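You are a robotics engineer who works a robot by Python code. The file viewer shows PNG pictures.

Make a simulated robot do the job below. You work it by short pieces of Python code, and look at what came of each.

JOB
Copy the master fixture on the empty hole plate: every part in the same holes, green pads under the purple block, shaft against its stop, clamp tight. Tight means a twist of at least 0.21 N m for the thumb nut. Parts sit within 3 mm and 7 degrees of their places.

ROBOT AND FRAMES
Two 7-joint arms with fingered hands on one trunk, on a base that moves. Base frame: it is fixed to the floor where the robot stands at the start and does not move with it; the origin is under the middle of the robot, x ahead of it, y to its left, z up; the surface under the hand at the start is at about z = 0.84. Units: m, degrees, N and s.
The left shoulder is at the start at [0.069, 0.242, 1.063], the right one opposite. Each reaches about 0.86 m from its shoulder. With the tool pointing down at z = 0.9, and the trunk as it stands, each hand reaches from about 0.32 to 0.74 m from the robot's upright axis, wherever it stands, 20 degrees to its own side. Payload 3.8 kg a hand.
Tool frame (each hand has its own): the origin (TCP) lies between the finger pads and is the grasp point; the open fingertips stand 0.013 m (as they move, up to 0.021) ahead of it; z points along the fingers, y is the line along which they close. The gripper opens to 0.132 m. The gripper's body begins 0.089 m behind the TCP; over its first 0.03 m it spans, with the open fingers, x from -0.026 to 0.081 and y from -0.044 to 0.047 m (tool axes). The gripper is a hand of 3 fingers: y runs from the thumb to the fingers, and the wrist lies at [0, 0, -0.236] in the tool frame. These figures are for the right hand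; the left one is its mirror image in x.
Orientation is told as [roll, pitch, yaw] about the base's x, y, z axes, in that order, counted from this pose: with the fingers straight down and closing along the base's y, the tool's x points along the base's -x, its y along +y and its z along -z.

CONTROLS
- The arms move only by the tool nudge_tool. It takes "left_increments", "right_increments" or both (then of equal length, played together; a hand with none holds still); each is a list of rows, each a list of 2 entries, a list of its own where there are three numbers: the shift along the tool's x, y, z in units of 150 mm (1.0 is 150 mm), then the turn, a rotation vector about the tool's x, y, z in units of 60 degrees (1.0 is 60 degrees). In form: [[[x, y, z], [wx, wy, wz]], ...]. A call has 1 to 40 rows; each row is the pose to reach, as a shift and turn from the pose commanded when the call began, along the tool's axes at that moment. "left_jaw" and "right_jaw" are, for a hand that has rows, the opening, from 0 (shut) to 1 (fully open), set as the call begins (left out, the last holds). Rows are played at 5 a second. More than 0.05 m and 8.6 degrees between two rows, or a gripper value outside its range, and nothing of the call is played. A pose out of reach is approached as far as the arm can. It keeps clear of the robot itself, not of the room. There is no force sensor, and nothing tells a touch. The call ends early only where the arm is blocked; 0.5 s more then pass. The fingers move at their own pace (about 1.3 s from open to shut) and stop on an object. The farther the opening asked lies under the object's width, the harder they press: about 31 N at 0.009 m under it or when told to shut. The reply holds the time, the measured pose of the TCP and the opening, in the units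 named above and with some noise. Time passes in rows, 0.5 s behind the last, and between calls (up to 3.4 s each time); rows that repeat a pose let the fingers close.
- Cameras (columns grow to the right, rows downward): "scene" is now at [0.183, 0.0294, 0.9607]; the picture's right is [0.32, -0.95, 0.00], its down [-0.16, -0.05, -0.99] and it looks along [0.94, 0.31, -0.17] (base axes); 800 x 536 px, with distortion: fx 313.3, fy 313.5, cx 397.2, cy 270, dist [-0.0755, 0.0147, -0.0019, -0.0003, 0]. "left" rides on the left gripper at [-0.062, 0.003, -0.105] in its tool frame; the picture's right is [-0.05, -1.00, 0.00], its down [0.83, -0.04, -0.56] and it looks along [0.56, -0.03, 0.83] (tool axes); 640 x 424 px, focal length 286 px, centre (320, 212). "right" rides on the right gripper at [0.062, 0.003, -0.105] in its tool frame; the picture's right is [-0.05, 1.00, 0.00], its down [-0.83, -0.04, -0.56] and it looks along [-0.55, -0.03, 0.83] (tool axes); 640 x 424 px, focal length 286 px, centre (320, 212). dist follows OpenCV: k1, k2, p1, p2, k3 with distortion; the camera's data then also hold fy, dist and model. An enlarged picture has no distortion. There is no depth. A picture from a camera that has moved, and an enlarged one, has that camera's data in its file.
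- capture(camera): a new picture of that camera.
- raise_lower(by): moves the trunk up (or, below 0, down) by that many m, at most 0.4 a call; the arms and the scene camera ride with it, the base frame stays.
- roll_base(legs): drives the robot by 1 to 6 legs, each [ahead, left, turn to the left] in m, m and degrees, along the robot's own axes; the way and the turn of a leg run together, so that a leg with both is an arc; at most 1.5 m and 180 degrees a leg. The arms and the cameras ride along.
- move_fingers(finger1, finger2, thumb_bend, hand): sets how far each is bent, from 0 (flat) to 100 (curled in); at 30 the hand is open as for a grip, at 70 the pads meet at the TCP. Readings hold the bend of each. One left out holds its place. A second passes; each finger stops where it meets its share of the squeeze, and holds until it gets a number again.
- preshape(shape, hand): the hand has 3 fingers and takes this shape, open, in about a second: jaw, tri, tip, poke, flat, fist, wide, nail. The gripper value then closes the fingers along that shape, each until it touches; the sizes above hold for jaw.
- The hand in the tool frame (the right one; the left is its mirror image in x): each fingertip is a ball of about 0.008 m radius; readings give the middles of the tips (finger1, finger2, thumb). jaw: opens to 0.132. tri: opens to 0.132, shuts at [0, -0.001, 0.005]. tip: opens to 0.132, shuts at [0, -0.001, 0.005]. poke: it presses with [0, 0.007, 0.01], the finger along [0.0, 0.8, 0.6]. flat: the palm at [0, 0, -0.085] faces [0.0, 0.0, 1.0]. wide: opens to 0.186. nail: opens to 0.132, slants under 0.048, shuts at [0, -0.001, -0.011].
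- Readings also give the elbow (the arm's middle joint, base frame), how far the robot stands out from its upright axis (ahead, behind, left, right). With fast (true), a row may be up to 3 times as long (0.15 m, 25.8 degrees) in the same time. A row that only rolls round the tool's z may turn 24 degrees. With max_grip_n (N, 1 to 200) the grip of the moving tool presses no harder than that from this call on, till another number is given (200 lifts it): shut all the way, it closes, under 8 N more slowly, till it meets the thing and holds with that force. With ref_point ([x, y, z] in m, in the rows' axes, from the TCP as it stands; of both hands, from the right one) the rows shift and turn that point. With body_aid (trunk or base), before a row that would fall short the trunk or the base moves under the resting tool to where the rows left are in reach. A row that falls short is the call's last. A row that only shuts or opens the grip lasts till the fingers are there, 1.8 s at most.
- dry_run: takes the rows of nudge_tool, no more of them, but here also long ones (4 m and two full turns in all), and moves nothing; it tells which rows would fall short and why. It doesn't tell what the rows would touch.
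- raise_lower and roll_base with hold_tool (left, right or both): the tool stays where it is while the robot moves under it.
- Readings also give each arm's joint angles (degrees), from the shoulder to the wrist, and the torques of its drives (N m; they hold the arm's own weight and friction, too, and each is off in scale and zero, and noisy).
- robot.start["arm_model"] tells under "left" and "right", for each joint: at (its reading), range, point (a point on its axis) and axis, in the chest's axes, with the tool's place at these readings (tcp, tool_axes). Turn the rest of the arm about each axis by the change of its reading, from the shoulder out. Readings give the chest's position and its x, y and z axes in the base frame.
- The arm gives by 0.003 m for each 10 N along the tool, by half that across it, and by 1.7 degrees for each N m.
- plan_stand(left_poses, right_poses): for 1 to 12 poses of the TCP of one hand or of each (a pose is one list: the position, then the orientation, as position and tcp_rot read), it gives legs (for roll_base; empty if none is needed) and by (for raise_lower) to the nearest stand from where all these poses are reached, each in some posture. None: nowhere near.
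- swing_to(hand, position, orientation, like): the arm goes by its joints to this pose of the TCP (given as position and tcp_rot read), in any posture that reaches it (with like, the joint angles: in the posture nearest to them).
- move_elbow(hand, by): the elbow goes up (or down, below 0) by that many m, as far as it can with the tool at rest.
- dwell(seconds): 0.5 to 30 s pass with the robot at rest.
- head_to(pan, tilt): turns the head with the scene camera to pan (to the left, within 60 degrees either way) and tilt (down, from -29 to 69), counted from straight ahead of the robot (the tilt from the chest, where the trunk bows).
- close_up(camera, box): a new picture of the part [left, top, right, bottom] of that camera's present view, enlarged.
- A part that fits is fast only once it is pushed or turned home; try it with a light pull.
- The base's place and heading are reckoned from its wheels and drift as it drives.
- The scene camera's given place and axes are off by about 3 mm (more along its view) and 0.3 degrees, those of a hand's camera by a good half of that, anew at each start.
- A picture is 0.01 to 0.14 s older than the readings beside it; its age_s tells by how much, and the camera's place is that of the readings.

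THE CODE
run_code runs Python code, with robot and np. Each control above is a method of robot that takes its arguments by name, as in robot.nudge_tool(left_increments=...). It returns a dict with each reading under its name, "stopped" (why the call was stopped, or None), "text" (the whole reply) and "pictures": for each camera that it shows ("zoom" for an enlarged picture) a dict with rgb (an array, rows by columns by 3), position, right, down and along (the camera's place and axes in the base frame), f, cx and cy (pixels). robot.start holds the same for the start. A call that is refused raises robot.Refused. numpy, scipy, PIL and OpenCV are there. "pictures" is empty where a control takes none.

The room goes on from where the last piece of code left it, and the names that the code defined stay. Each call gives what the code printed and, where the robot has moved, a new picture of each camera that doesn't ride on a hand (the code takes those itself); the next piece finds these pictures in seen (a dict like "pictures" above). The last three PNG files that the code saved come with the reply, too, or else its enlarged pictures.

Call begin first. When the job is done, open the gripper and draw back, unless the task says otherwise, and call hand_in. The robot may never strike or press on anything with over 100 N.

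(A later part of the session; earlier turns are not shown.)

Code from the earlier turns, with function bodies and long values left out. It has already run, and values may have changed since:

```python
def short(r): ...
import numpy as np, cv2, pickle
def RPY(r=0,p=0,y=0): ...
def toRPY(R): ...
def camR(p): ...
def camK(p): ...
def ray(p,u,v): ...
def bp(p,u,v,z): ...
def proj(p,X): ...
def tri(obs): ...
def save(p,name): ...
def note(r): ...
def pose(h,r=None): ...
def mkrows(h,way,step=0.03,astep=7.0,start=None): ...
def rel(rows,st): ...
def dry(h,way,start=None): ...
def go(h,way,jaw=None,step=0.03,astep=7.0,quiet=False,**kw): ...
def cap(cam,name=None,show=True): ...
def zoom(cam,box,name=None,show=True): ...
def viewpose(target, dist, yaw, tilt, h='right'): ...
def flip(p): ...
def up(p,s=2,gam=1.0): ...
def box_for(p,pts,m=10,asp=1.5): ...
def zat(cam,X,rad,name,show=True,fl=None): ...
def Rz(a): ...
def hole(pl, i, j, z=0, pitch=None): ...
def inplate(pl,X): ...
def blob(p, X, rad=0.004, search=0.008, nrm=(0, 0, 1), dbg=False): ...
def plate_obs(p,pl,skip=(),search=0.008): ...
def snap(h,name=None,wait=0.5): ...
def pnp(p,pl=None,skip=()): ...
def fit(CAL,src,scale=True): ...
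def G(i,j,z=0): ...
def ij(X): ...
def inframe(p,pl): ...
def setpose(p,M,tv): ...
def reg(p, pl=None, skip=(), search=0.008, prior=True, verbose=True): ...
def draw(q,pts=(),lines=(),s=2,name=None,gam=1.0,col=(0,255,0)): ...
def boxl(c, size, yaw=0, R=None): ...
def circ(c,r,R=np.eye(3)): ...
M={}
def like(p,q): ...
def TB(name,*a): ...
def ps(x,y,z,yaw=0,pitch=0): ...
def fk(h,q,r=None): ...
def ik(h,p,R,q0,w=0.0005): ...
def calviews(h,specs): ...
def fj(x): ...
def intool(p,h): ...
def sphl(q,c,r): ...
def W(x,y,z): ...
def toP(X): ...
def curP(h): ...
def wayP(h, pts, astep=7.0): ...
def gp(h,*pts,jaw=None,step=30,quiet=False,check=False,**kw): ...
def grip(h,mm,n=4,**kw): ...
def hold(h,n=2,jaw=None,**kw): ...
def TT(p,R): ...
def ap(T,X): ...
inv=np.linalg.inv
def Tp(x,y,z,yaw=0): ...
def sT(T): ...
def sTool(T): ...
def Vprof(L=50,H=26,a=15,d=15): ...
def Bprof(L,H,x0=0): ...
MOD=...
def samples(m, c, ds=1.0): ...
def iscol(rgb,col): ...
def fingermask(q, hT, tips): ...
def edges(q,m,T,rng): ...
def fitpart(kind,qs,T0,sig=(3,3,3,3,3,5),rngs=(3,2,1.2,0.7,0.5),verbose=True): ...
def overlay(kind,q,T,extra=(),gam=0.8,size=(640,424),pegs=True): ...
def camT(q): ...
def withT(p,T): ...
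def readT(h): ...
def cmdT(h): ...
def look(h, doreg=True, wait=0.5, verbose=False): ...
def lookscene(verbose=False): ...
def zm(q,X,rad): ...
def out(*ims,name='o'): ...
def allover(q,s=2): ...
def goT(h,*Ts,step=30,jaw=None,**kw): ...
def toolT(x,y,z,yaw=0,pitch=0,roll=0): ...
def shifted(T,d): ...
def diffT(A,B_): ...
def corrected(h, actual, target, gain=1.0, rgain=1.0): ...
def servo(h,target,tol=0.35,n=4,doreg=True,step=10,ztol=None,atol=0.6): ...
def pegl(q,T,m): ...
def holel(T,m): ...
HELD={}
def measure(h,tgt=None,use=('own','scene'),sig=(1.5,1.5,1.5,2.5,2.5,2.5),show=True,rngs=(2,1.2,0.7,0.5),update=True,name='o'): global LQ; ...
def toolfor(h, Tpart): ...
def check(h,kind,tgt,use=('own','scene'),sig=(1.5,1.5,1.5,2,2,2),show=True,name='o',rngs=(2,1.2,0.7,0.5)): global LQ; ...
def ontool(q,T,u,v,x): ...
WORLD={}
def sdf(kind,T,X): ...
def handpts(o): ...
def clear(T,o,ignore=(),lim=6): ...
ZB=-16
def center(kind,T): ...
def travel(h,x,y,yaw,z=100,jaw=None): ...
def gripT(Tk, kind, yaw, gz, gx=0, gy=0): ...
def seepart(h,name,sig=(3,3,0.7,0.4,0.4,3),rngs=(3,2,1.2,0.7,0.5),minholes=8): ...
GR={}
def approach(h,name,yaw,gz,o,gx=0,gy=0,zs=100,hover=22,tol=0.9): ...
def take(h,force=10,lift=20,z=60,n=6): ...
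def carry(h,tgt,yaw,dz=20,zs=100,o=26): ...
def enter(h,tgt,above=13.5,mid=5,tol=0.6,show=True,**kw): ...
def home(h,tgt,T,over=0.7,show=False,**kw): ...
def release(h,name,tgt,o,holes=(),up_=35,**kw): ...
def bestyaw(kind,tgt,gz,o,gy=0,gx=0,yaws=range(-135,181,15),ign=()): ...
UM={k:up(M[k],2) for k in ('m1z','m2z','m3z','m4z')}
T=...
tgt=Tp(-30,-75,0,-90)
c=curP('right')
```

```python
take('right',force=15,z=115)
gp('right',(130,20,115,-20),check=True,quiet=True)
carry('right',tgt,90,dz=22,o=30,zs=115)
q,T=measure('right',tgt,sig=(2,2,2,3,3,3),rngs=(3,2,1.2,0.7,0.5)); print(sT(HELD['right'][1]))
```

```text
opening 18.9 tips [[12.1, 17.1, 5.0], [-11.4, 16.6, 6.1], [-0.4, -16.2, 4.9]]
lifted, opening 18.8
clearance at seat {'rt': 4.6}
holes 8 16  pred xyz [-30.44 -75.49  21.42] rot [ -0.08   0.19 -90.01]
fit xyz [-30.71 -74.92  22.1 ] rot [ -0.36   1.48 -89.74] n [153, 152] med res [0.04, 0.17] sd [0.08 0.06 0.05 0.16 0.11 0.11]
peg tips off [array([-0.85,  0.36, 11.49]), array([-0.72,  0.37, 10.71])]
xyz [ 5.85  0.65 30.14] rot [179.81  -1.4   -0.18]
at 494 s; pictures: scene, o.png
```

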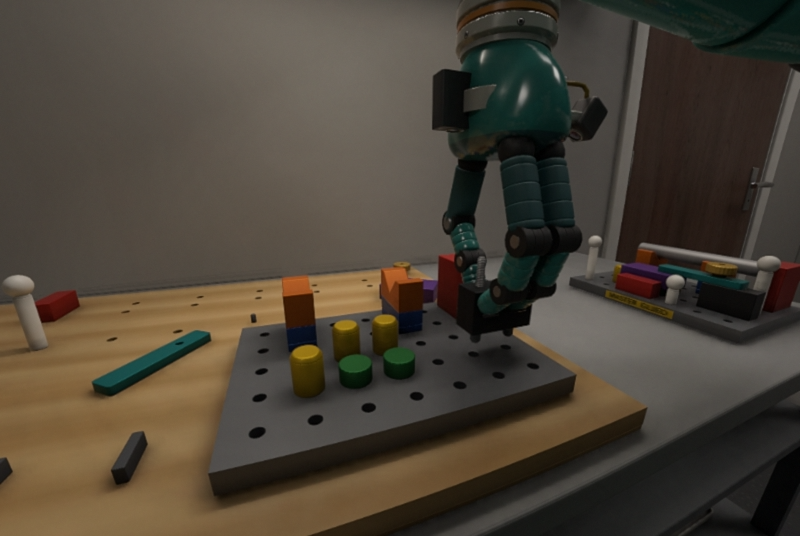

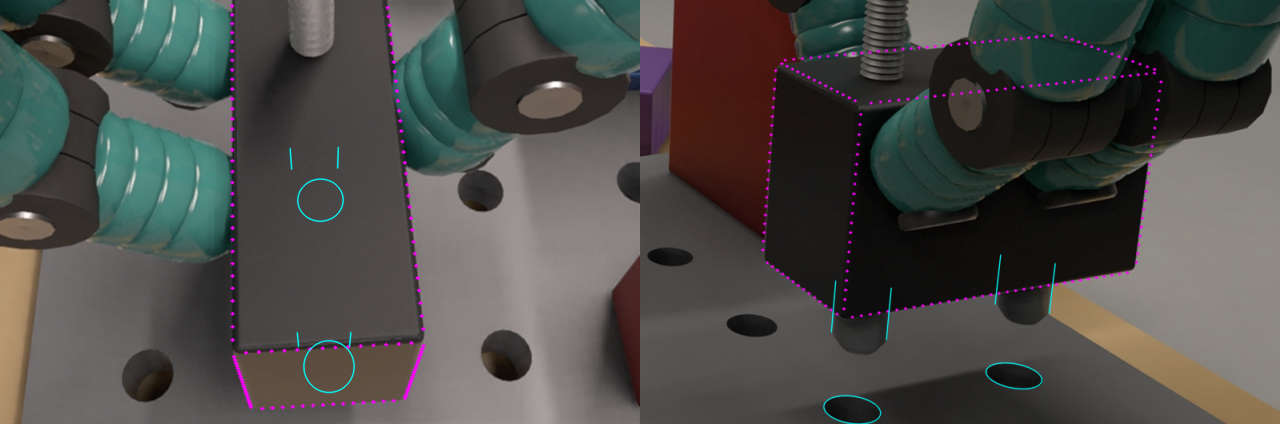

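```python
q,T=enter('right',tgt,show=False)
assert T[2,3]<0.007 and np.abs(diffT(T,tgt)[0][:2]).max()<1.1
q,T=home('right',tgt,T,over=0.5); q,T,_=release('right','blk',tgt,30,[(5,1),(6,1)],up_=50)
WORLD['stud']=('stud',Tp(-30,-60,32))
t2=Tp(-60,15,0,90)
for yaw in (0,180):
    for gz in (22,24,26): print(yaw,gz,[clear(gripT(t2,'rs',yaw,gz),o,['plate'],lim=8) for o in (17,26)])
```

```text
servo n 8 err [-0.47 -0.73  8.82] [1.49 0.38 0.26]
 servo n 8 err [-0.74  0.59  0.39] [-0.1  -0.13 -0.01]
 servo n 8 err [-0.11 -0.83 -0.27] [-0.11 -0.18 -0.03]
 servo n 8 err [ 0.25  0.21 -0.57] [-0.13 -0.19 -0.03]
holes 9 14  pred xyz [-29.78 -74.02   5.45] rot [  0.18  -0.13 -90.03]
fit xyz [-30.19 -74.54   5.95] rot [ -0.6   -1.53 -89.69] n [154, 151] med res [0.04, 0.1] sd [0.08 0.05 0.05 0.17 0.11 0.12]
peg tips off [array([-0.39,  0.17, -5.45]), array([-0.23,  0.18, -4.65])]
in hand xyz [ 6.38  1.05 29.65] rot [179.04  -0.01  -0.53]
holes 9 14  pred xyz [-30.27 -75.22   0.55] rot [ -0.61  -1.54 -89.66]
fit xyz [-30.15 -74.66   0.59] rot [ -0.56  -0.23 -89.82] n [154, 159] med res [0.05, 0.08] sd [0.09 0.05 0.05 0.18 0.11 0.11]
peg tips off [array([ -0.31,   0.29, -10.47]), array([ -0.21,   0.29, -10.35])]
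opening 28.5 tips [[11.6, 23.0, 6.1], [-11.6, 23.4, 5.7], [0.2, -23.9, 5.0]]
fit xyz [-30.14 -74.55  -0.06] rot [ -0.56   0.18 -89.84] n [220, 301] med res [0.08, 0.14] sd [0.08 0.04 0.04 0.15 0.09 0.11]
  off target [-0.14  0.45 -0.06] [0.18 0.56 0.17]
0 22 [{'pad1': -1.2, 'pad2': -1.2}, {'pad1': -3.0, 'pad2': -3.0}]
0 24 [{'pad1': -1.2, 'pad2': -1.2}, {'pad1': -3.0, 'pad2': -3.0}]
0 26 [{'pad1': -0.9, 'pad2': -0.9}, {'pad1': -1.9, 'pad2': -1.9}]
180 22 [{'pad1': -1.8, 'pad2': -1.8}, {'pad1': -6.2, 'pad2': -6.2, 'yel1': 5.5, 'yel2': 5.5}]
180 24 [{'pad1': -1.7, 'pad2': -1.7}, {'pad1': -4.4, 'pad2': -4.4, 'yel1': 6.4, 'yel2': 6.4}]
180 26 [{'pad1': -1.6, 'pad2': -1.6}, {'pad1': -2.4, 'pad2': -2.4, 'yel1': 7.6, 'yel2': 7.6}]
at 507 s; pictures: scene, o.png
```

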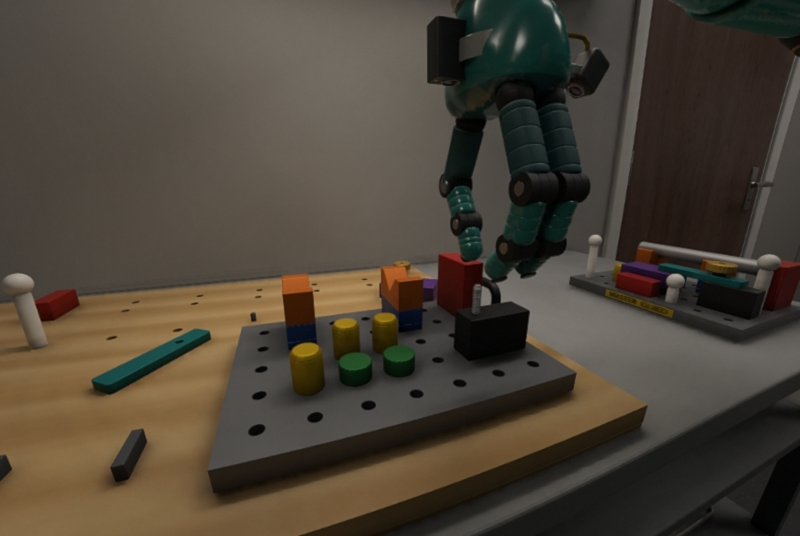

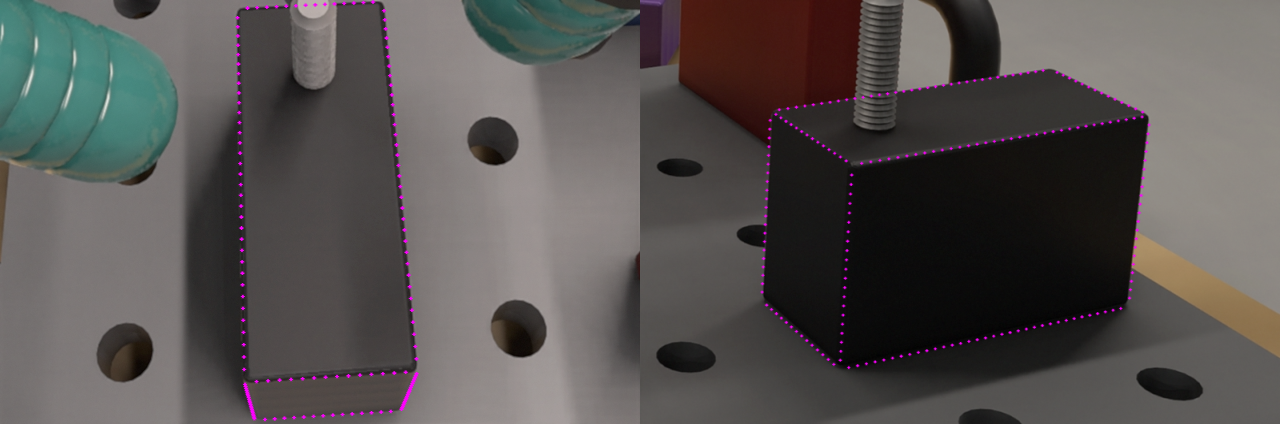

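```python
travel('right',20,-230,0,140)
print([ (y,clear(gripT(Tp(-60,-30,0),'ws',y,32.5,0,2.8),24,['plate'],lim=8)) for y in (0,45,90,-90)])
MOD['ws']['prims']=[('cyl',0,0,6,0.5,18,0),('sph',0,0,28,9.2)]; MOD['wt']['prims']=[('cyl',0,0,6,0.5,50,0),('sph',0,0,60,9.2)]
approach('left','ws',90,32.3,30,gy=2.8)
```

```text
[(0, {'pad2': 6.8}), (45, {'blk': -7.1, 'stud': -8.0}), (90, {}), (-90, {'pad2': 6.8, 'blk': -1.3, 'stud': 5.7})]
fit xyz [ 49.12 294.29 -15.88] rot [-0.01 -0.01  0.  ] n [35] med res [0.06] sd [0.21 0.3  0.39 0.4  0.4  0.  ]
fit xyz [ 49.92 293.99 -15.87] rot [0.01 0.03 0.  ] n [35] med res [0.11] sd [0.22 0.33 0.39 0.4  0.4  0.  ]
 grip err [-1.4  0.8  6.2] [-0.  -0.1 -0. ] holes 0
fit xyz [ 49.4  293.12 -15.76] rot [0.04 0.01 0.  ] n [39] med res [0.11] sd [0.22 0.34 0.39 0.4  0.4  0.  ]
 grip err [ 0.6  0.4 -0.8] [-0.  -0.1 -0. ] holes 0
open 0.0316 q [115.  72. -91. 116. -82.  76.  66.]
at 519 s; pictures: scene, o.png
```

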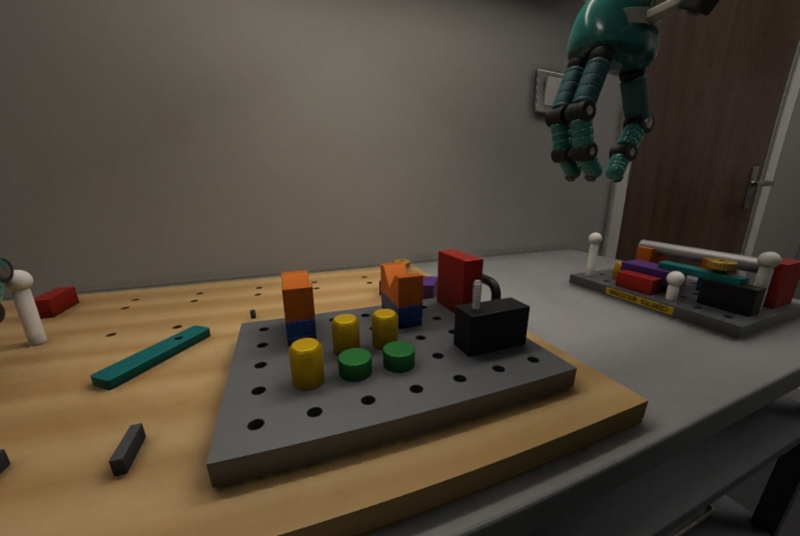

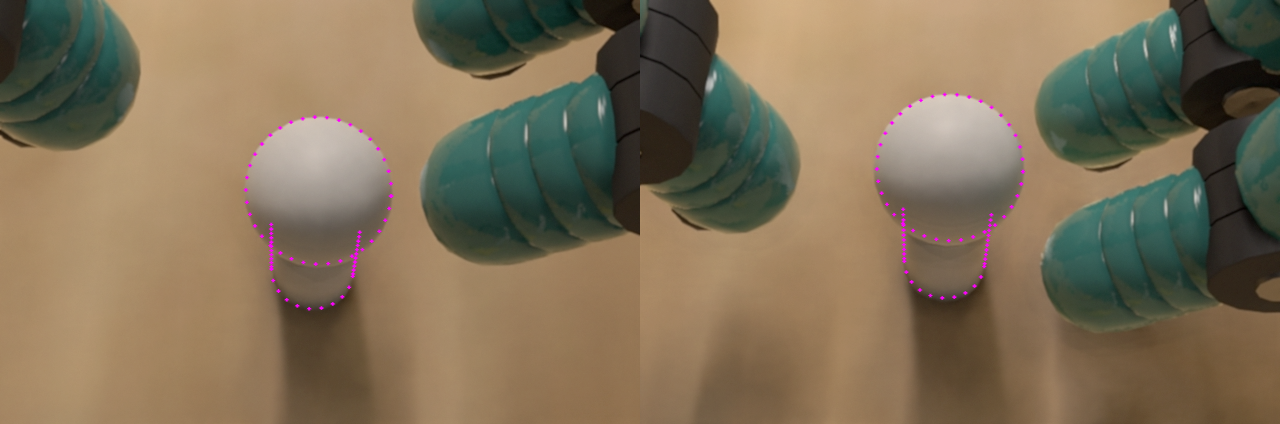

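```python
MOD['ws']['prims']=[('cyl',0,0,6,0.5,18,0),('sph',0,0,28,9.0)]; MOD['wt']['prims']=[('cyl',0,0,6,0.5,50,0),('sph',0,0,60,9.0)]
take('left',force=10,z=70)
tgt=Tp(-60,-30,0); carry('left',tgt,0,dz=24,o=24,zs=112)
q,T=measure('left',tgt,sig=(2,2,2,4,4,3),rngs=(3,2,1.2,0.7,0.5)); print(sT(HELD['left'][1]))
```

```text
opening 10.9 tips [[-11.9, 13.6, 4.7], [12.9, 11.3, 4.9], [0.4, -13.6, 3.5]]
lifted, opening 10.9
clearance at seat {}
holes 14 14  pred xyz [-60.94 -28.54  24.1 ] rot [  0.18   0.17 -89.92]
fit xyz [-60.08 -29.3   25.68] rot [ -1.13   2.99 -89.94] n [50, 35] med res [0.06, 0.16] sd [0.12 0.09 0.12 0.37 0.35 0.  ]
peg tips off [array([-0.3 ,  1.27, 14.7 ])]
xyz [-0.42  2.69 29.89] rot [178.69  -2.92 -89.99]
at 529 s; pictures: scene, o.png
```

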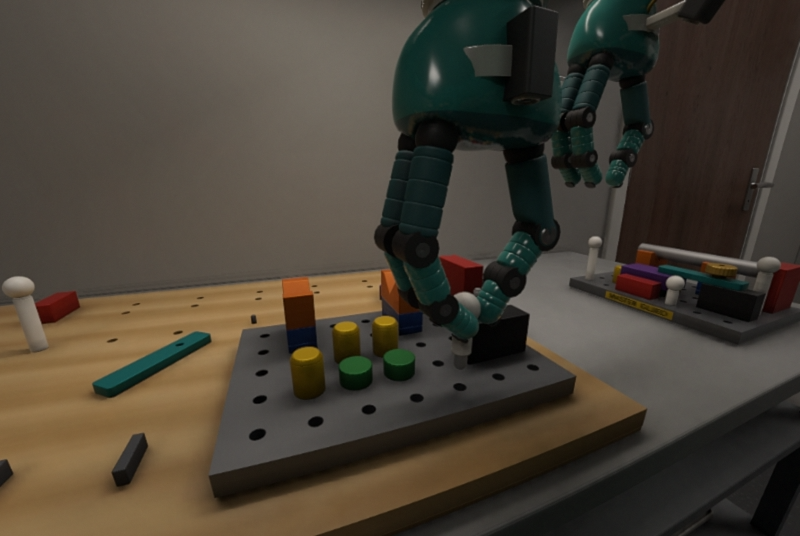

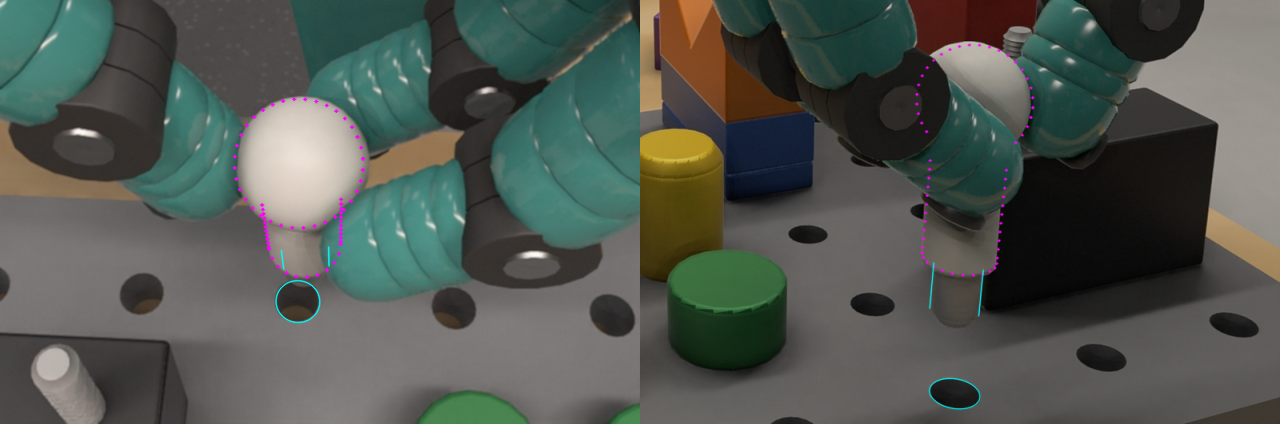

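```python
q=servo('left',toolfor('left',shifted(tgt,[0,0,16])),tol=0.8,n=2,step=4,ztol=1.5,atol=1)
q,T=measure('left',tgt,sig=(1.5,1.5,1.5,3,3,3),name='d1')
q,T=enter('left',tgt,sig=(1.5,1.5,1.5,3,3,3))
```

```text
servo n 14 err [ 0.67 -0.86  9.81] [2.98 1.15 0.09]
 servo n 12 err [-0.35 -0.85 -0.86] [-0.05 -0.21 -0.29]
 servo n 11 err [0.07 0.22 0.23] [0.08 0.38 0.23]
holes 11 12  pred xyz [-60.21 -29.8   16.17] rot [ -0.37   0.1  -89.77]
fit xyz [-60.09 -29.76  16.36] rot [ -0.45   0.14 -89.77] n [50, 22] med res [0.08, 0.24] sd [0.15 0.11 0.13 0.38 0.38 0.  ]
peg tips off [array([-0.18,  0.27,  5.36])]
 servo n 11 err [0.15 0.17 2.89] [0.14 0.45 0.01]
 servo n 11 err [0.09 0.05 0.12] [-0.06 -0.02  0.01]
holes 10 11  pred xyz [-59.54 -29.49   4.96] rot [  0.07  -0.01 -89.77]
fit xyz [-59.51 -29.61   5.22] rot [ -0.09  -0.57 -89.77] n [49, 20] med res [0.02, 0.18] sd [0.15 0.1  0.13 0.37 0.39 0.  ]
peg tips off [array([ 0.47,  0.29, -5.78])]
in hand xyz [-0.58  2.59 29.45] rot [178.45  -2.41 -90.  ]
at 536 s; pictures: scene, d1.png, o.png
```

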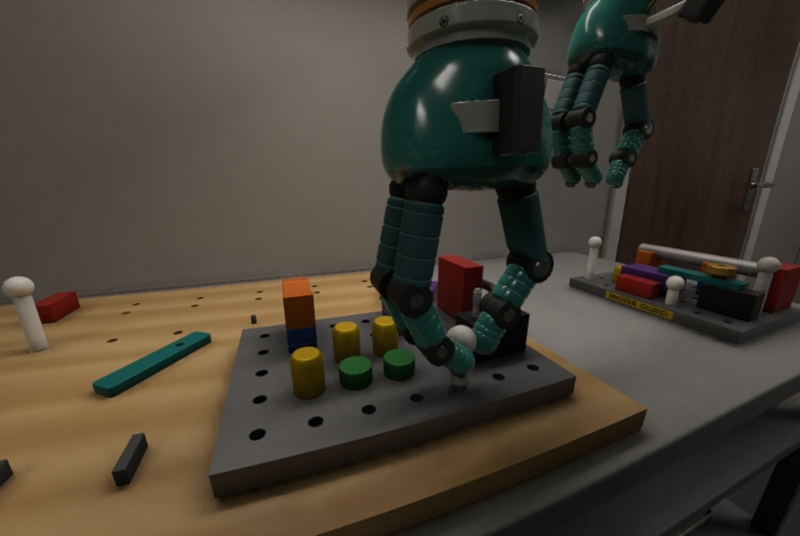

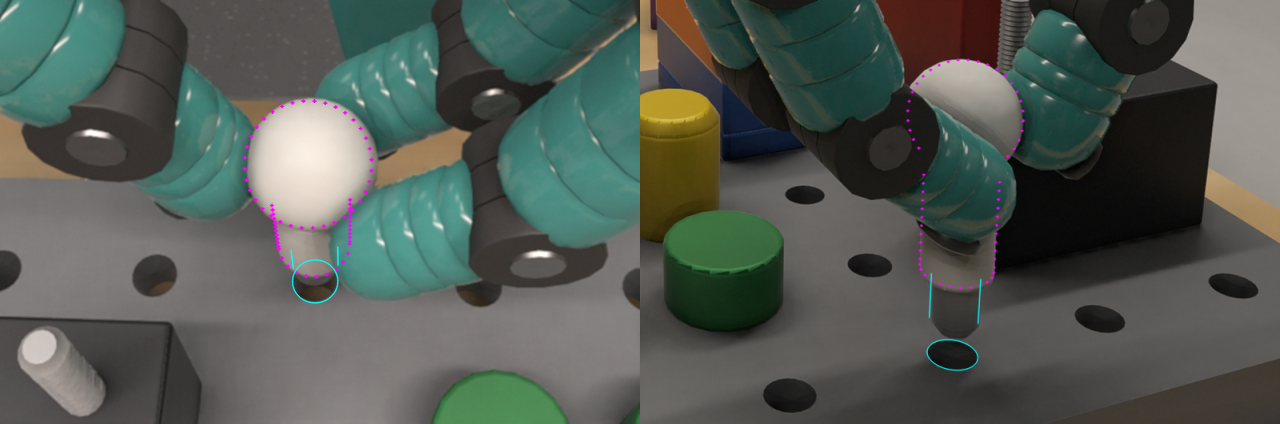

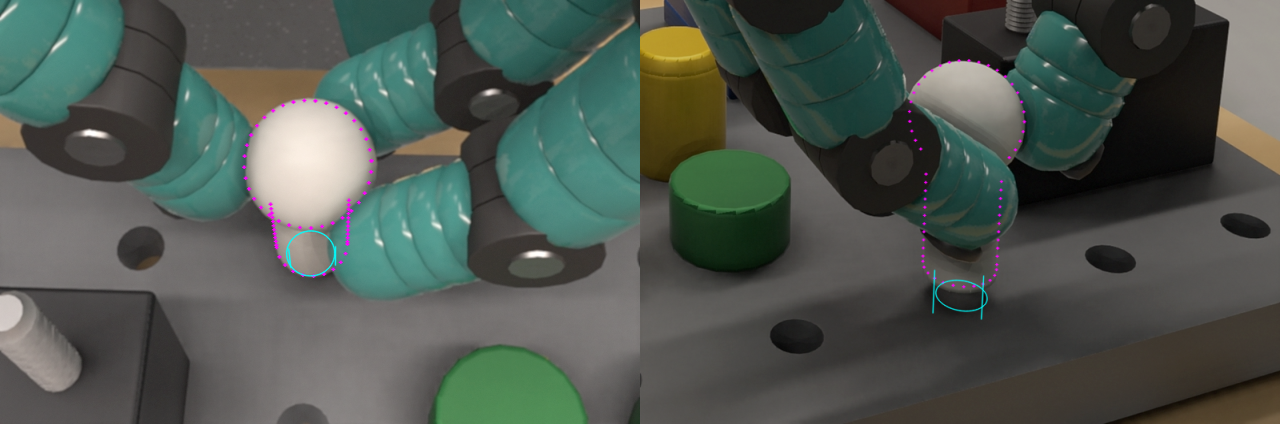

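```python
q,T=home('left',tgt,T,over=0.0); print(clear(q['toolT'],26,['plate'],lim=10)); q,T,_=release('left','ws',tgt,26,[(4,0)],up_=45,name='d1')
assert abs(T[2,3])<0.0012
MOD['rs']['prims']=[('prism',Bprof(49.6,21.8),19.6)]
approach('left','rs',0,24.3,32,gy=0,zs=105)
```

```text
holes 10 11  pred xyz [-59.46 -29.98   0.76] rot [ -0.11  -0.59 -89.77]
fit xyz [-60.06 -29.73   1.23] rot [ -1.4    0.65 -89.78] n [45, 18] med res [0.06, 0.13] sd [0.15 0.12 0.12 0.39 0.43 0.  ]
peg tips off [array([-0.33,  0.4 , -9.77])]
{'pad2': 4.2}
opening 27.2 tips [[-11.8, 21.2, 4.4], [11.5, 20.1, 4.8], [0.0, -21.8, 4.0]]
fit xyz [-60.03 -29.95   0.75] rot [-0.8   0.13 -0.  ] n [80, 50] med res [0.09, 0.09] sd [0.11 0.09 0.1  0.25 0.3  0.  ]
  off target [-0.03  0.05  0.75] [-0.8   0.13  0.  ]
fit xyz [224.03 329.37 -16.25] rot [ 0.04 -0.2   0.2 ] n [169] med res [0.05] sd [0.14 0.11 0.21 0.3  0.22 0.12]
fit xyz [223.89 331.42 -16.71] rot [ 0.05 -0.2   0.15] n [173] med res [0.08] sd [0.13 0.11 0.2  0.29 0.21 0.12]
 grip err [-0.2 -0.6  3.9] [0.  0.  0.1] holes 0
fit xyz [223.84 329.1  -16.78] rot [ 0.15 -0.18  0.13] n [174] med res [0.08] sd [0.14 0.11 0.2  0.31 0.21 0.12]
 grip err [-0.2 -0.5 -0.6] [0.  0.  0.1] holes 0
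open 0.0327 q [106.  54. -80.  67. -84.  85. -54.]
at 551 s; pictures: scene, d1.png, o.png
```

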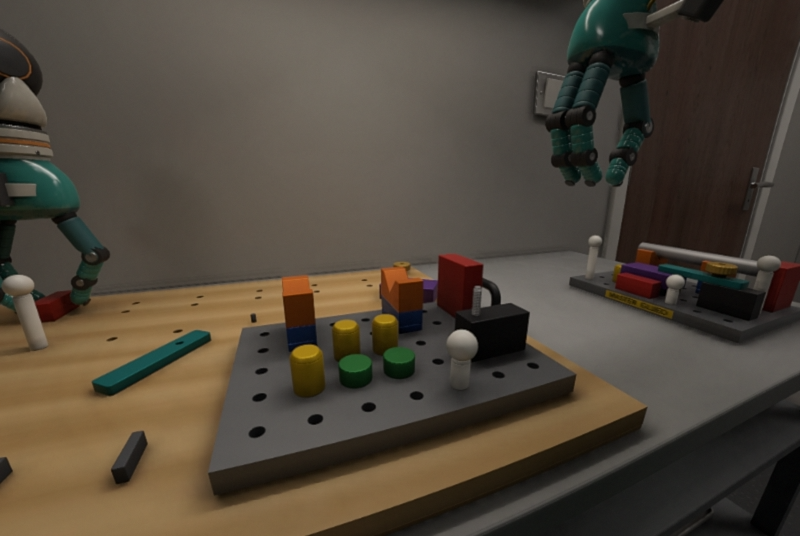

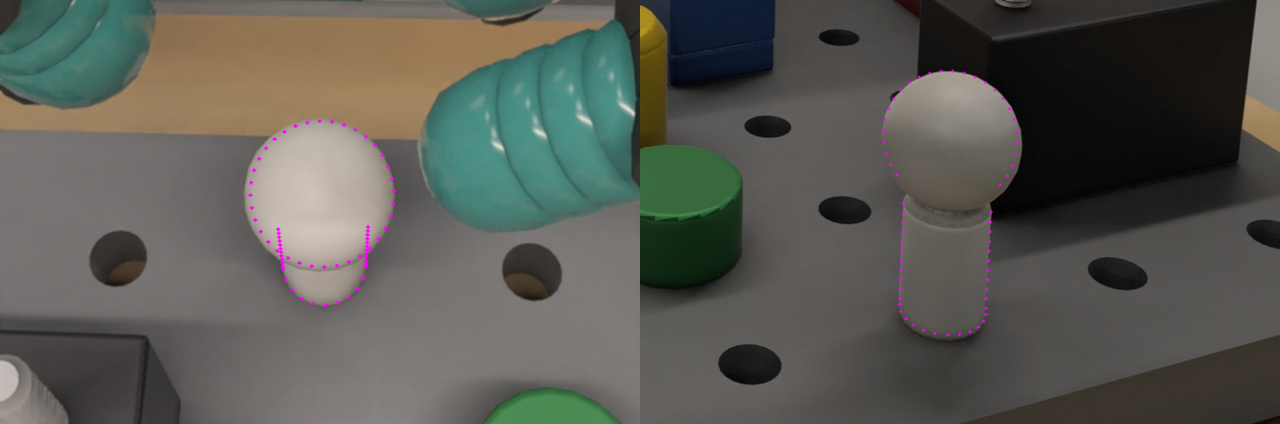

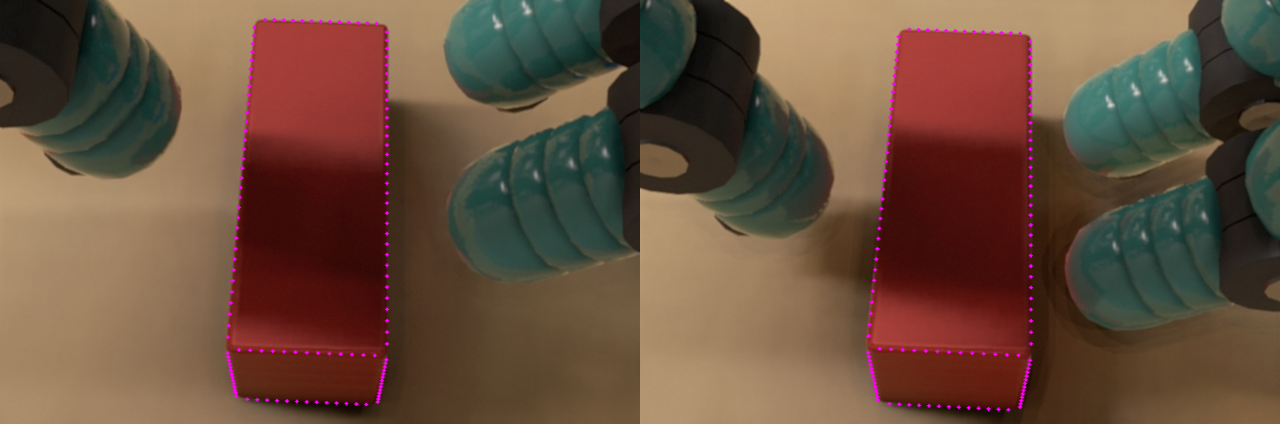

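```python
goT('left',shifted(cmdT('left'),[0,0,0.6]),step=2)
q,z1,T=seepart('left','rs'); GR['left']=('rs','rs',inv(q['toolT'])@T); print(sT(GR['left'][2]))
take('left',force=10,z=70)
tgt=Tp(-60,15,0,90); carry('left',tgt,90,dz=22,o=26,zs=105)
q,T=measure('left',tgt,sig=(2,2,2,3,3,3),rngs=(3,2,1.2,0.7,0.5)); print(sT(HELD['left'][1]))
for dz in (3,4,5,6):
    Tt=toolfor('left',shifted(tgt,[0,0,dz])); print(dz,[clear(Tt,o,['plate']) for o in (16,25)])
```

```text
fit xyz [223.99 330.12 -16.42] rot [ 0.12 -0.48  0.15] n [176] med res [0.07] sd [0.12 0.11 0.18 0.3  0.32 0.13]
xyz [-0.11  0.55 24.93] rot [-179.88    0.48 -179.87]
opening 16.3 tips [[-12.0, 17.4, 5.3], [12.2, 17.0, 5.3], [-0.1, -15.4, 3.7]]
lifted, opening 16.2
clearance at seat {'pad1': -3.0, 'pad2': -3.0}
holes 8 8  pred xyz [-60.23  14.5   23.25] rot [-0.   -0.26 89.77]
fit xyz [-60.14  14.7   24.12] rot [-0.07  0.17 89.58] n [145, 151] med res [0.04, 0.09] sd [0.09 0.05 0.06 0.27 0.14 0.1 ]
peg tips off [array([-0.23, -0.33, 13.17]), array([-0.02, -0.33, 13.08])]
xyz [-0.31  0.45 24.06] rot [-179.95    0.05 -179.69]
3 [{'pad1': -0.1, 'pad2': -0.3}, {'pad1': -0.8, 'pad2': -0.8}]
4 [{'pad1': 0.7, 'pad2': 0.5}, {'pad1': 0.2, 'pad2': 0.2}]
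5 [{'pad1': 1.6, 'pad2': 1.5}, {'pad1': 1.2, 'pad2': 1.2}]
6 [{'pad1': 2.5, 'pad2': 2.4}, {'pad1': 2.2, 'pad2': 2.2}]
at 563 s; pictures: scene, o.png
```

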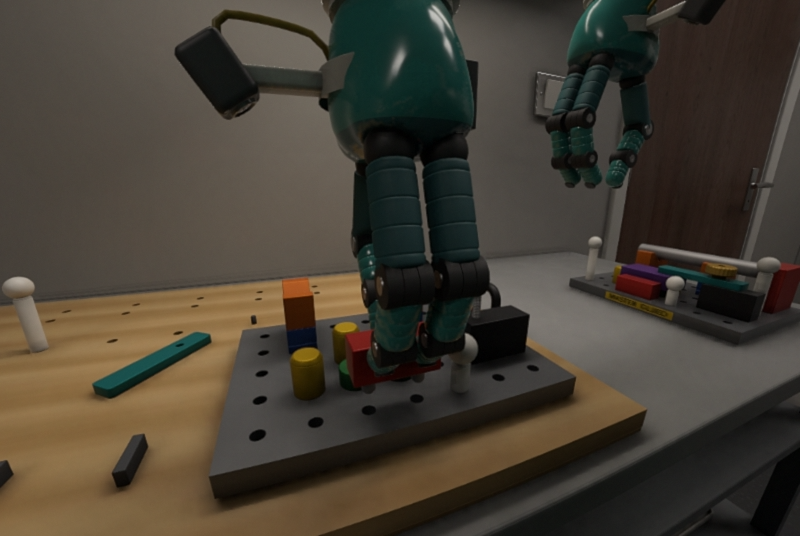

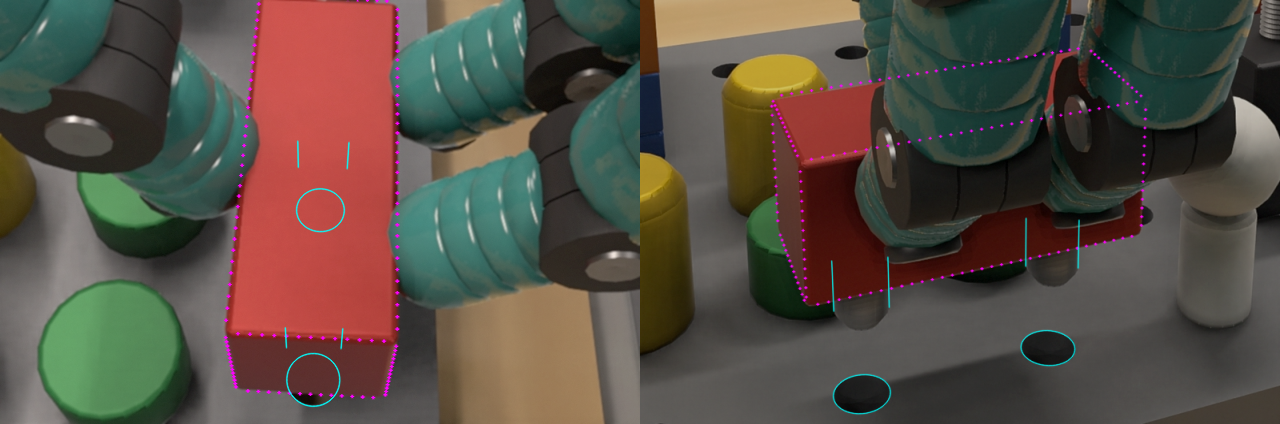

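```python
q,T=enter('left',tgt,mid=4.6,name='d1')
assert T[2,3]<0.0062 and np.abs(diffT(T,tgt)[0][:2]).max()<0.9
q,T,_=release('left','rs',tgt,26,[(2,0),(3,0)],up_=35,sig=(1.5,1.5,4,3,3,2),rngs=(4,2,1.2,0.7,0.5))
```

```text
servo n 8 err [-0.11 -0.21 10.77] [-0.15 -0.06 -0.41]
 servo n 9 err [ 0.24  0.79 -1.95] [ 0.17 -0.13 -0.1 ]
 servo n 8 err [-0.21  0.49  0.55] [ 0.18 -0.1  -0.09]
holes 9 8  pred xyz [-60.61  15.11   4.68] rot [-0.12 -0.19 89.91]
fit xyz [-60.4   15.09   4.58] rot [-0.55 -0.15 90.04] n [151, 131] med res [0.08, 0.09] sd [0.12 0.07 0.07 0.35 0.16 0.11]
peg tips off [array([-0.28,  0.12, -6.45]), array([-0.3 ,  0.12, -6.38])]
in hand xyz [-0.29  0.24 24.16] rot [ 179.63    0.01 -179.82]
opening 25.6 tips [[-12.2, 21.0, 5.2], [11.7, 21.2, 5.3], [-0.2, -22.9, 4.2]]
fit xyz [-60.23  14.89  -0.21] rot [ 0.31 -0.19 90.26] n [144, 245] med res [0.09, 0.1] sd [0.09 0.06 0.05 0.22 0.14 0.13]
  off target [-0.23 -0.11 -0.21] [0.19 0.31 0.26]
at 573 s; pictures: scene, d1.png, o.png
```

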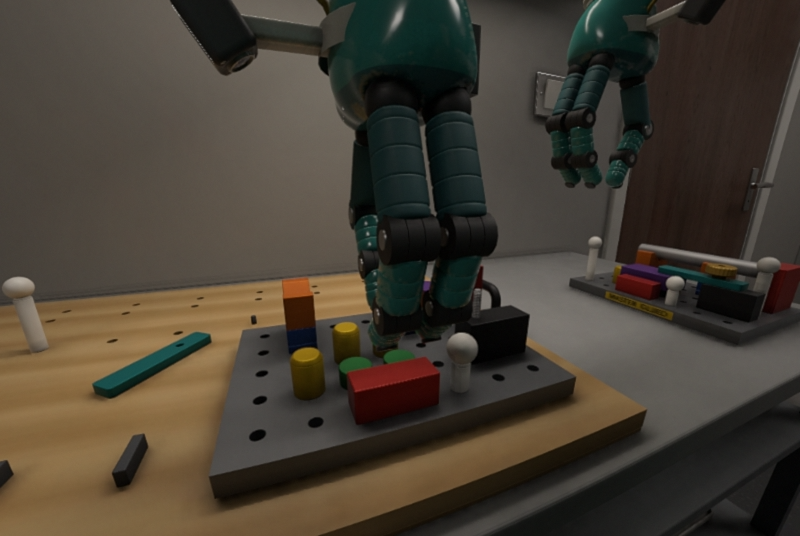

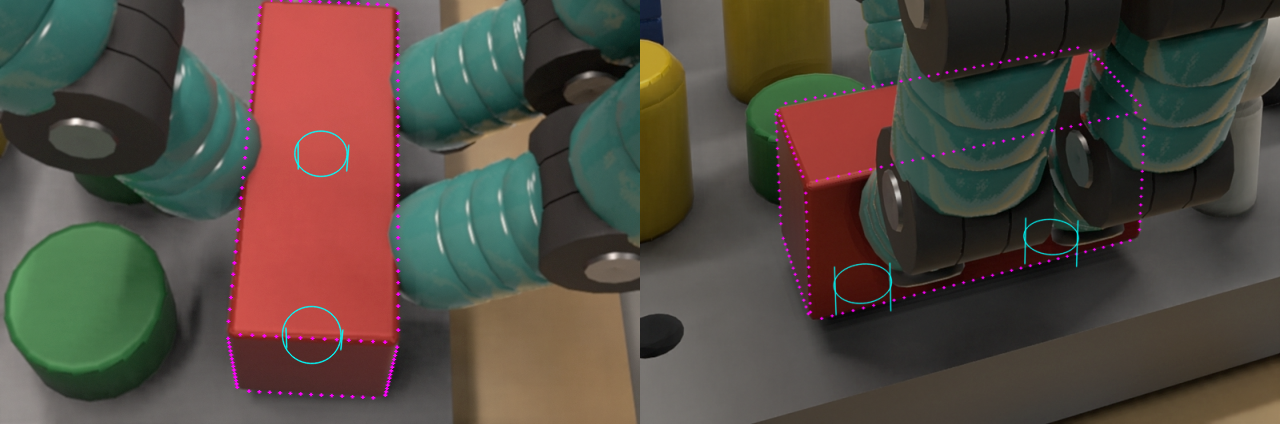

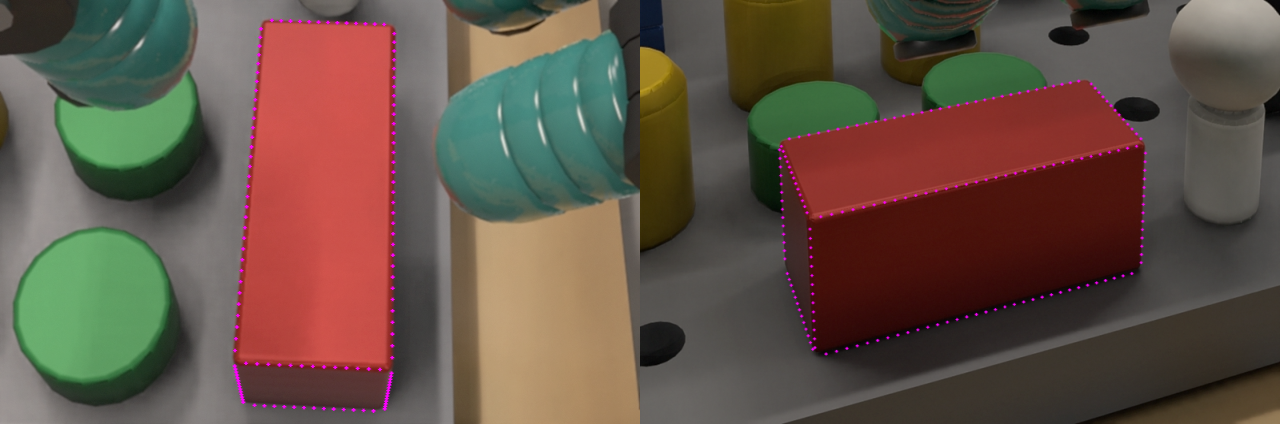

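```python
UM['z0']=up(M['z0'],1); 
for dims in ((68,20,38),(67.6,19.8,37.6)):
    MOD['pur']['prims']=[('prism',Bprof(dims[0],dims[1]),dims[2])]
    fitpart('pur',list(UM.values()),Tp(-30,15,12,90),sig=(1.5,1.5,1.5,.5,.5,1),rngs=(1.5,1.0,0.7))
fitpart('strap',list(UM.values()),Tp(-30,-60,32,90),sig=(1.5,1.5,1.5,.5,.5,1),rngs=(1.5,1.0,0.7))
fitpart('ws',[UM['z0'],UM['m3z'],UM['m2z']],Tp(-60,-30,0),sig=(1.5,1.5,1.5,.5,.5,1),rngs=(1.5,1.0,0.7))
travel('left',60,300,0,130)
WORLD['pur']=('pur',Tp(146,-81.5,ZB,52.5))
approach('right','pur',0,22.5,52,gy=0,zs=110)
```

```text
fit xyz [-29.62  15.02  11.8 ] rot [-1.04 -0.08 90.27] n [276, 254, 248, 283, 180] med res [0.17, 0.22, 0.13, 0.16, 0.1] sd [0.03 0.04 0.03 0.08 0.07 0.05]
fit xyz [-29.66  15.1   12.1 ] rot [-1.41 -0.1  90.33] n [267, 307, 239, 281, 173] med res [0.39, 0.22, 0.13, 0.19, 0.1] sd [0.03 0.03 0.03 0.08 0.08 0.05]
fit xyz [-29.81 -60.3   32.38] rot [ 0.01  0.21 89.98] n [253, 266, 271, 193, 317] med res [0.31, 0.32, 0.17, 0.25, 0.23] sd [0.04 0.04 0.04 0.15 0.06 0.05]
fit xyz [-60.13 -30.     0.68] rot [0.29 0.77 0.  ] n [64, 96, 91] med res [0.2, 0.17, 0.3] sd [0.07 0.07 0.1  0.2  0.23 0.  ]
fit xyz [145.01 -80.71 -13.82] rot [ 0.18 -0.22 52.32] n [253] med res [0.06] sd [0.09 0.08 0.13 0.29 0.14 0.09]
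fit xyz [147.21 -81.56 -14.01] rot [ 0.08 -0.11 52.45] n [258] med res [0.05] sd [0.08 0.07 0.11 0.28 0.13 0.09]
 grip err [-0.3 -0.1  5.2] [-0.4 -0.2  0.1] holes 0
fit xyz [146.42 -79.88 -15.29] rot [ 0.04  0.01 52.41] n [259] med res [0.03] sd [0.08 0.07 0.1  0.28 0.12 0.08]
 grip err [ 0.2  0.8 -0.6] [-0.4 -0.2  0.2] holes 0
open 0.0509 q [ 96.  58. -66.  91.  88. -91. -88.]
at 584 s; pictures: scene, o.png
```

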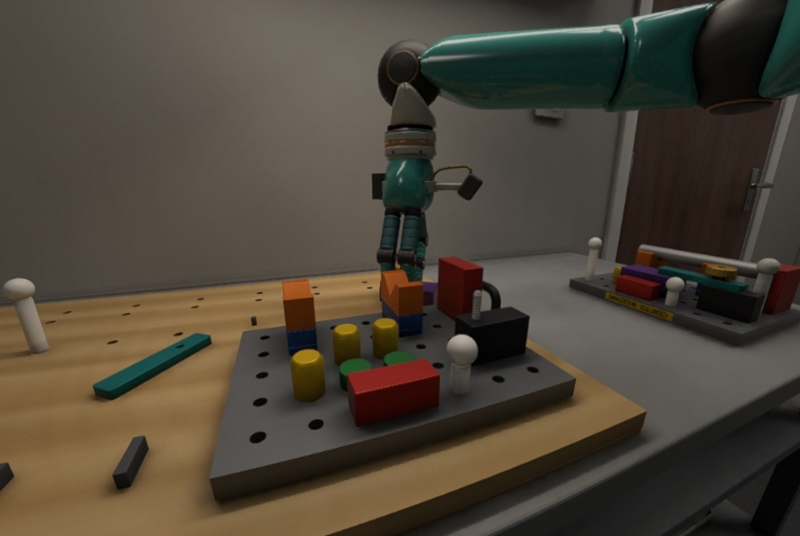

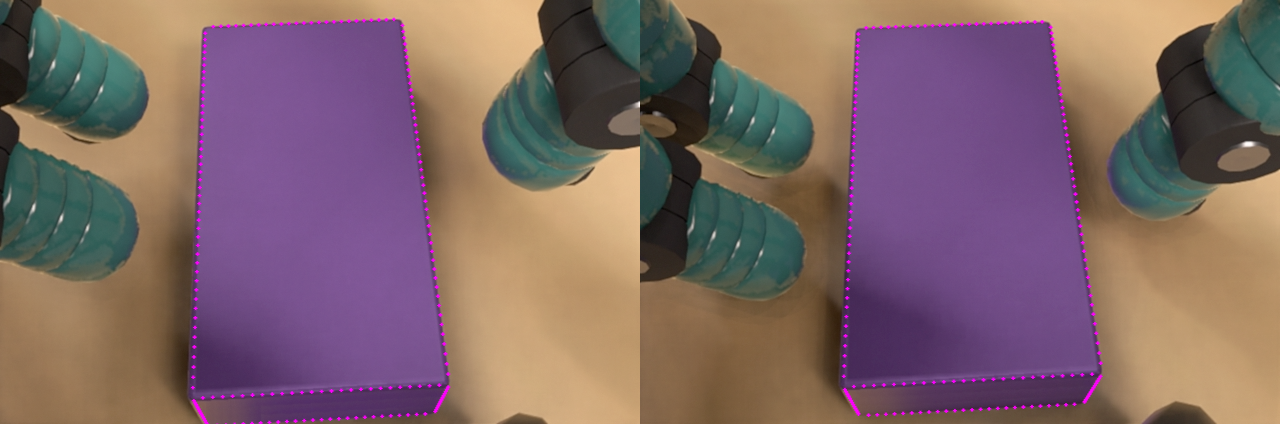

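```python
MOD['pur']['prims']=[('prism',Bprof(68,20),38)]
q,z1,T=seepart('right','pur'); d=diffT(q['toolT'],gripT(T,'pur',0,22.8)); print(d)
if abs(d[0][2])>0.5: goT('right',shifted(cmdT('right'),[0,0,-d[0][2]]),step=2)
q,z1,T=seepart('right','pur'); GR['right']=('pur','pur',inv(q['toolT'])@T); print(sT(GR['right'][2]))
take('right',force=10,z=30)
q,T=measure('right',use=('own',),show=False); print(sT(HELD['right'][1]))
tgt=Tp(-30,15,12,90); carry('right',tgt,90,dz=24,o=44,zs=105)
q,T=measure('right',tgt,sig=(2,2,2,3,3,3),rngs=(3,2,1.2,0.7,0.5)); print(sT(HELD['right'][1]))
for dz in (4,5,6,7,8,9):
    Tt=toolfor('right',shifted(tgt,[0,0,dz])); print(dz,[clear(Tt,o,['plate']) for o in (35,44)])
```

```text
fit xyz [146.26 -79.5  -15.8 ] rot [-0.1   0.2  52.51] n [266] med res [0.08] sd [0.09 0.07 0.12 0.28 0.13 0.1 ]
(array([ 0.4006,  0.4189, -0.2843]), array([-0.402 , -0.1959,  0.0683]))
fit xyz [146.25 -79.49 -15.83] rot [-0.11  0.2  52.51] n [266] med res [0.09] sd [0.09 0.07 0.12 0.29 0.13 0.1 ]
xyz [ 0.49  0.24 22.54] rot [-179.7    -0.   -179.93]
opening 35.0 tips [[11.7, 25.2, 5.3], [-12.4, 24.8, 4.7], [0.5, -25.9, 4.0]]
lifted, opening 35.0
holes 0   pred xyz [144.86 -80.11   7.47] rot [-0.11  0.2  52.51]
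fit xyz [144.92 -80.     7.69] rot [ 0.1  -0.   52.75] n [206] med res [0.06] sd [0.12 0.09 0.15 0.38 0.15 0.11]
xyz [ 0.36  0.26 22.32] rot [-179.5     0.21  179.83]
clearance at seat {'yel1': -1.7, 'yel2': -1.2, 'rs': -4.6}
holes 6 9  pred xyz [-31.36  14.69  36.69] rot [ 0.42 -0.04 89.96]
fit xyz [-31.59  15.09  36.18] rot [ 0.41 -0.43 89.8 ] n [221, 209] med res [0.09, 0.11] sd [0.05 0.04 0.04 0.16 0.09 0.09]
peg tips off []
xyz [-0.04  0.49 22.83] rot [-179.51    0.59  179.99]
4 [{'yel1': -2.1, 'yel2': -2.0, 'rs': -0.5}, {'yel1': -0.3, 'yel2': -0.2, 'rs': -0.5}]
5 [{'yel1': -2.0, 'yel2': -1.9, 'rs': 0.5}, {'yel1': -0.3, 'yel2': -0.2, 'rs': 0.5}]
6 [{'yel1': -1.3, 'yel2': -1.2, 'rs': 1.5}, {'yel1': 0.0, 'yel2': 0.2, 'rs': 1.5}]
7 [{'yel1': -0.4, 'yel2': -0.3, 'rs': 2.5}, {'yel1': 0.6, 'yel2': 0.7, 'rs': 2.5}]
8 [{'yel1': 0.5, 'yel2': 0.7, 'rs': 3.5}, {'yel1': 1.4, 'yel2': 1.5, 'rs': 3.5}]
9 [{'yel1': 1.5, 'yel2': 1.6, 'rs': 4.5}, {'yel1': 2.2, 'yel2': 2.3, 'rs': 4.5}]
at 594 s; pictures: scene, o.png
```

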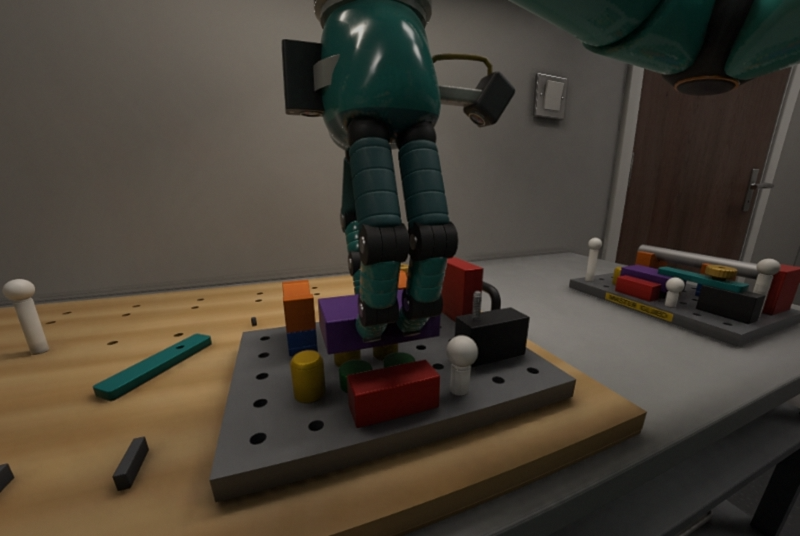

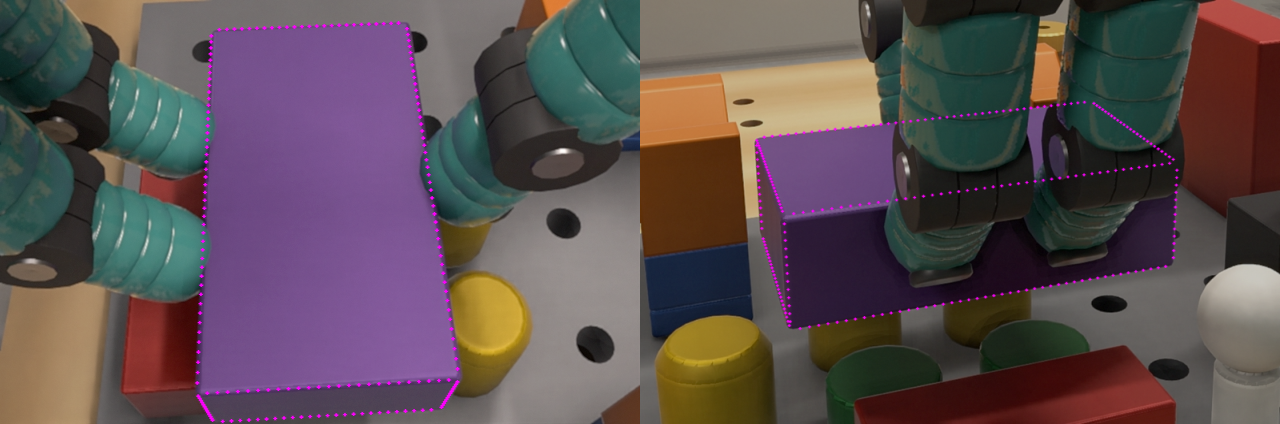

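```python
tgt=Tp(-29.8,14.8,12,90)
q=servo('right',toolfor('right',shifted(tgt,[0,0,15])),tol=0.45,n=6,step=4,ztol=1.2,atol=0.6)
q,T=measure('right',tgt,show=False)
d=diffT(T,tgt)[0]; assert np.abs(d[:2]).max()<0.8
goT('right',shifted(cmdT('right'),[0,0,6.5-d[2]]),step=1.5)
q,T=measure('right',tgt); print(sT(HELD['right'][1]))
```

```text
servo n 6 err [-1.59  0.16  9.36] [ 0.34  0.39 -0.2 ]
 servo n 6 err [ 1.04 -0.25 -0.05] [ 0.31 -0.01  0.27]
 servo n 7 err [-0.46  0.08 -0.1 ] [-0.25  0.18  0.26]
 servo n 7 err [ 0.7  -0.27 -0.59] [-0.45 -0.27 -0.25]
 servo n 6 err [-0.31  0.09 -0.1 ] [ 0.25  0.04 -0.26]
holes 6 9  pred xyz [-30.04  14.99  27.  ] rot [ 0.04 -0.25 89.75]
fit xyz [-29.89  15.27  26.61] rot [ 0.06 -0.6  90.22] n [198, 188] med res [0.07, 0.17] sd [0.06 0.04 0.04 0.16 0.09 0.08]
peg tips off []
holes 8 9  pred xyz [-29.82  15.53  18.  ] rot [ 0.01 -0.59 90.22]
fit xyz [-29.54  15.57  17.93] rot [-0.15 -0.06 90.  ] n [185, 161] med res [0.26, 0.05] sd [0.06 0.05 0.06 0.15 0.12 0.09]
peg tips off []
xyz [-0.36  0.06 23.29] rot [-179.67    0.41  179.73]
at 601 s; pictures: scene, o.png
```

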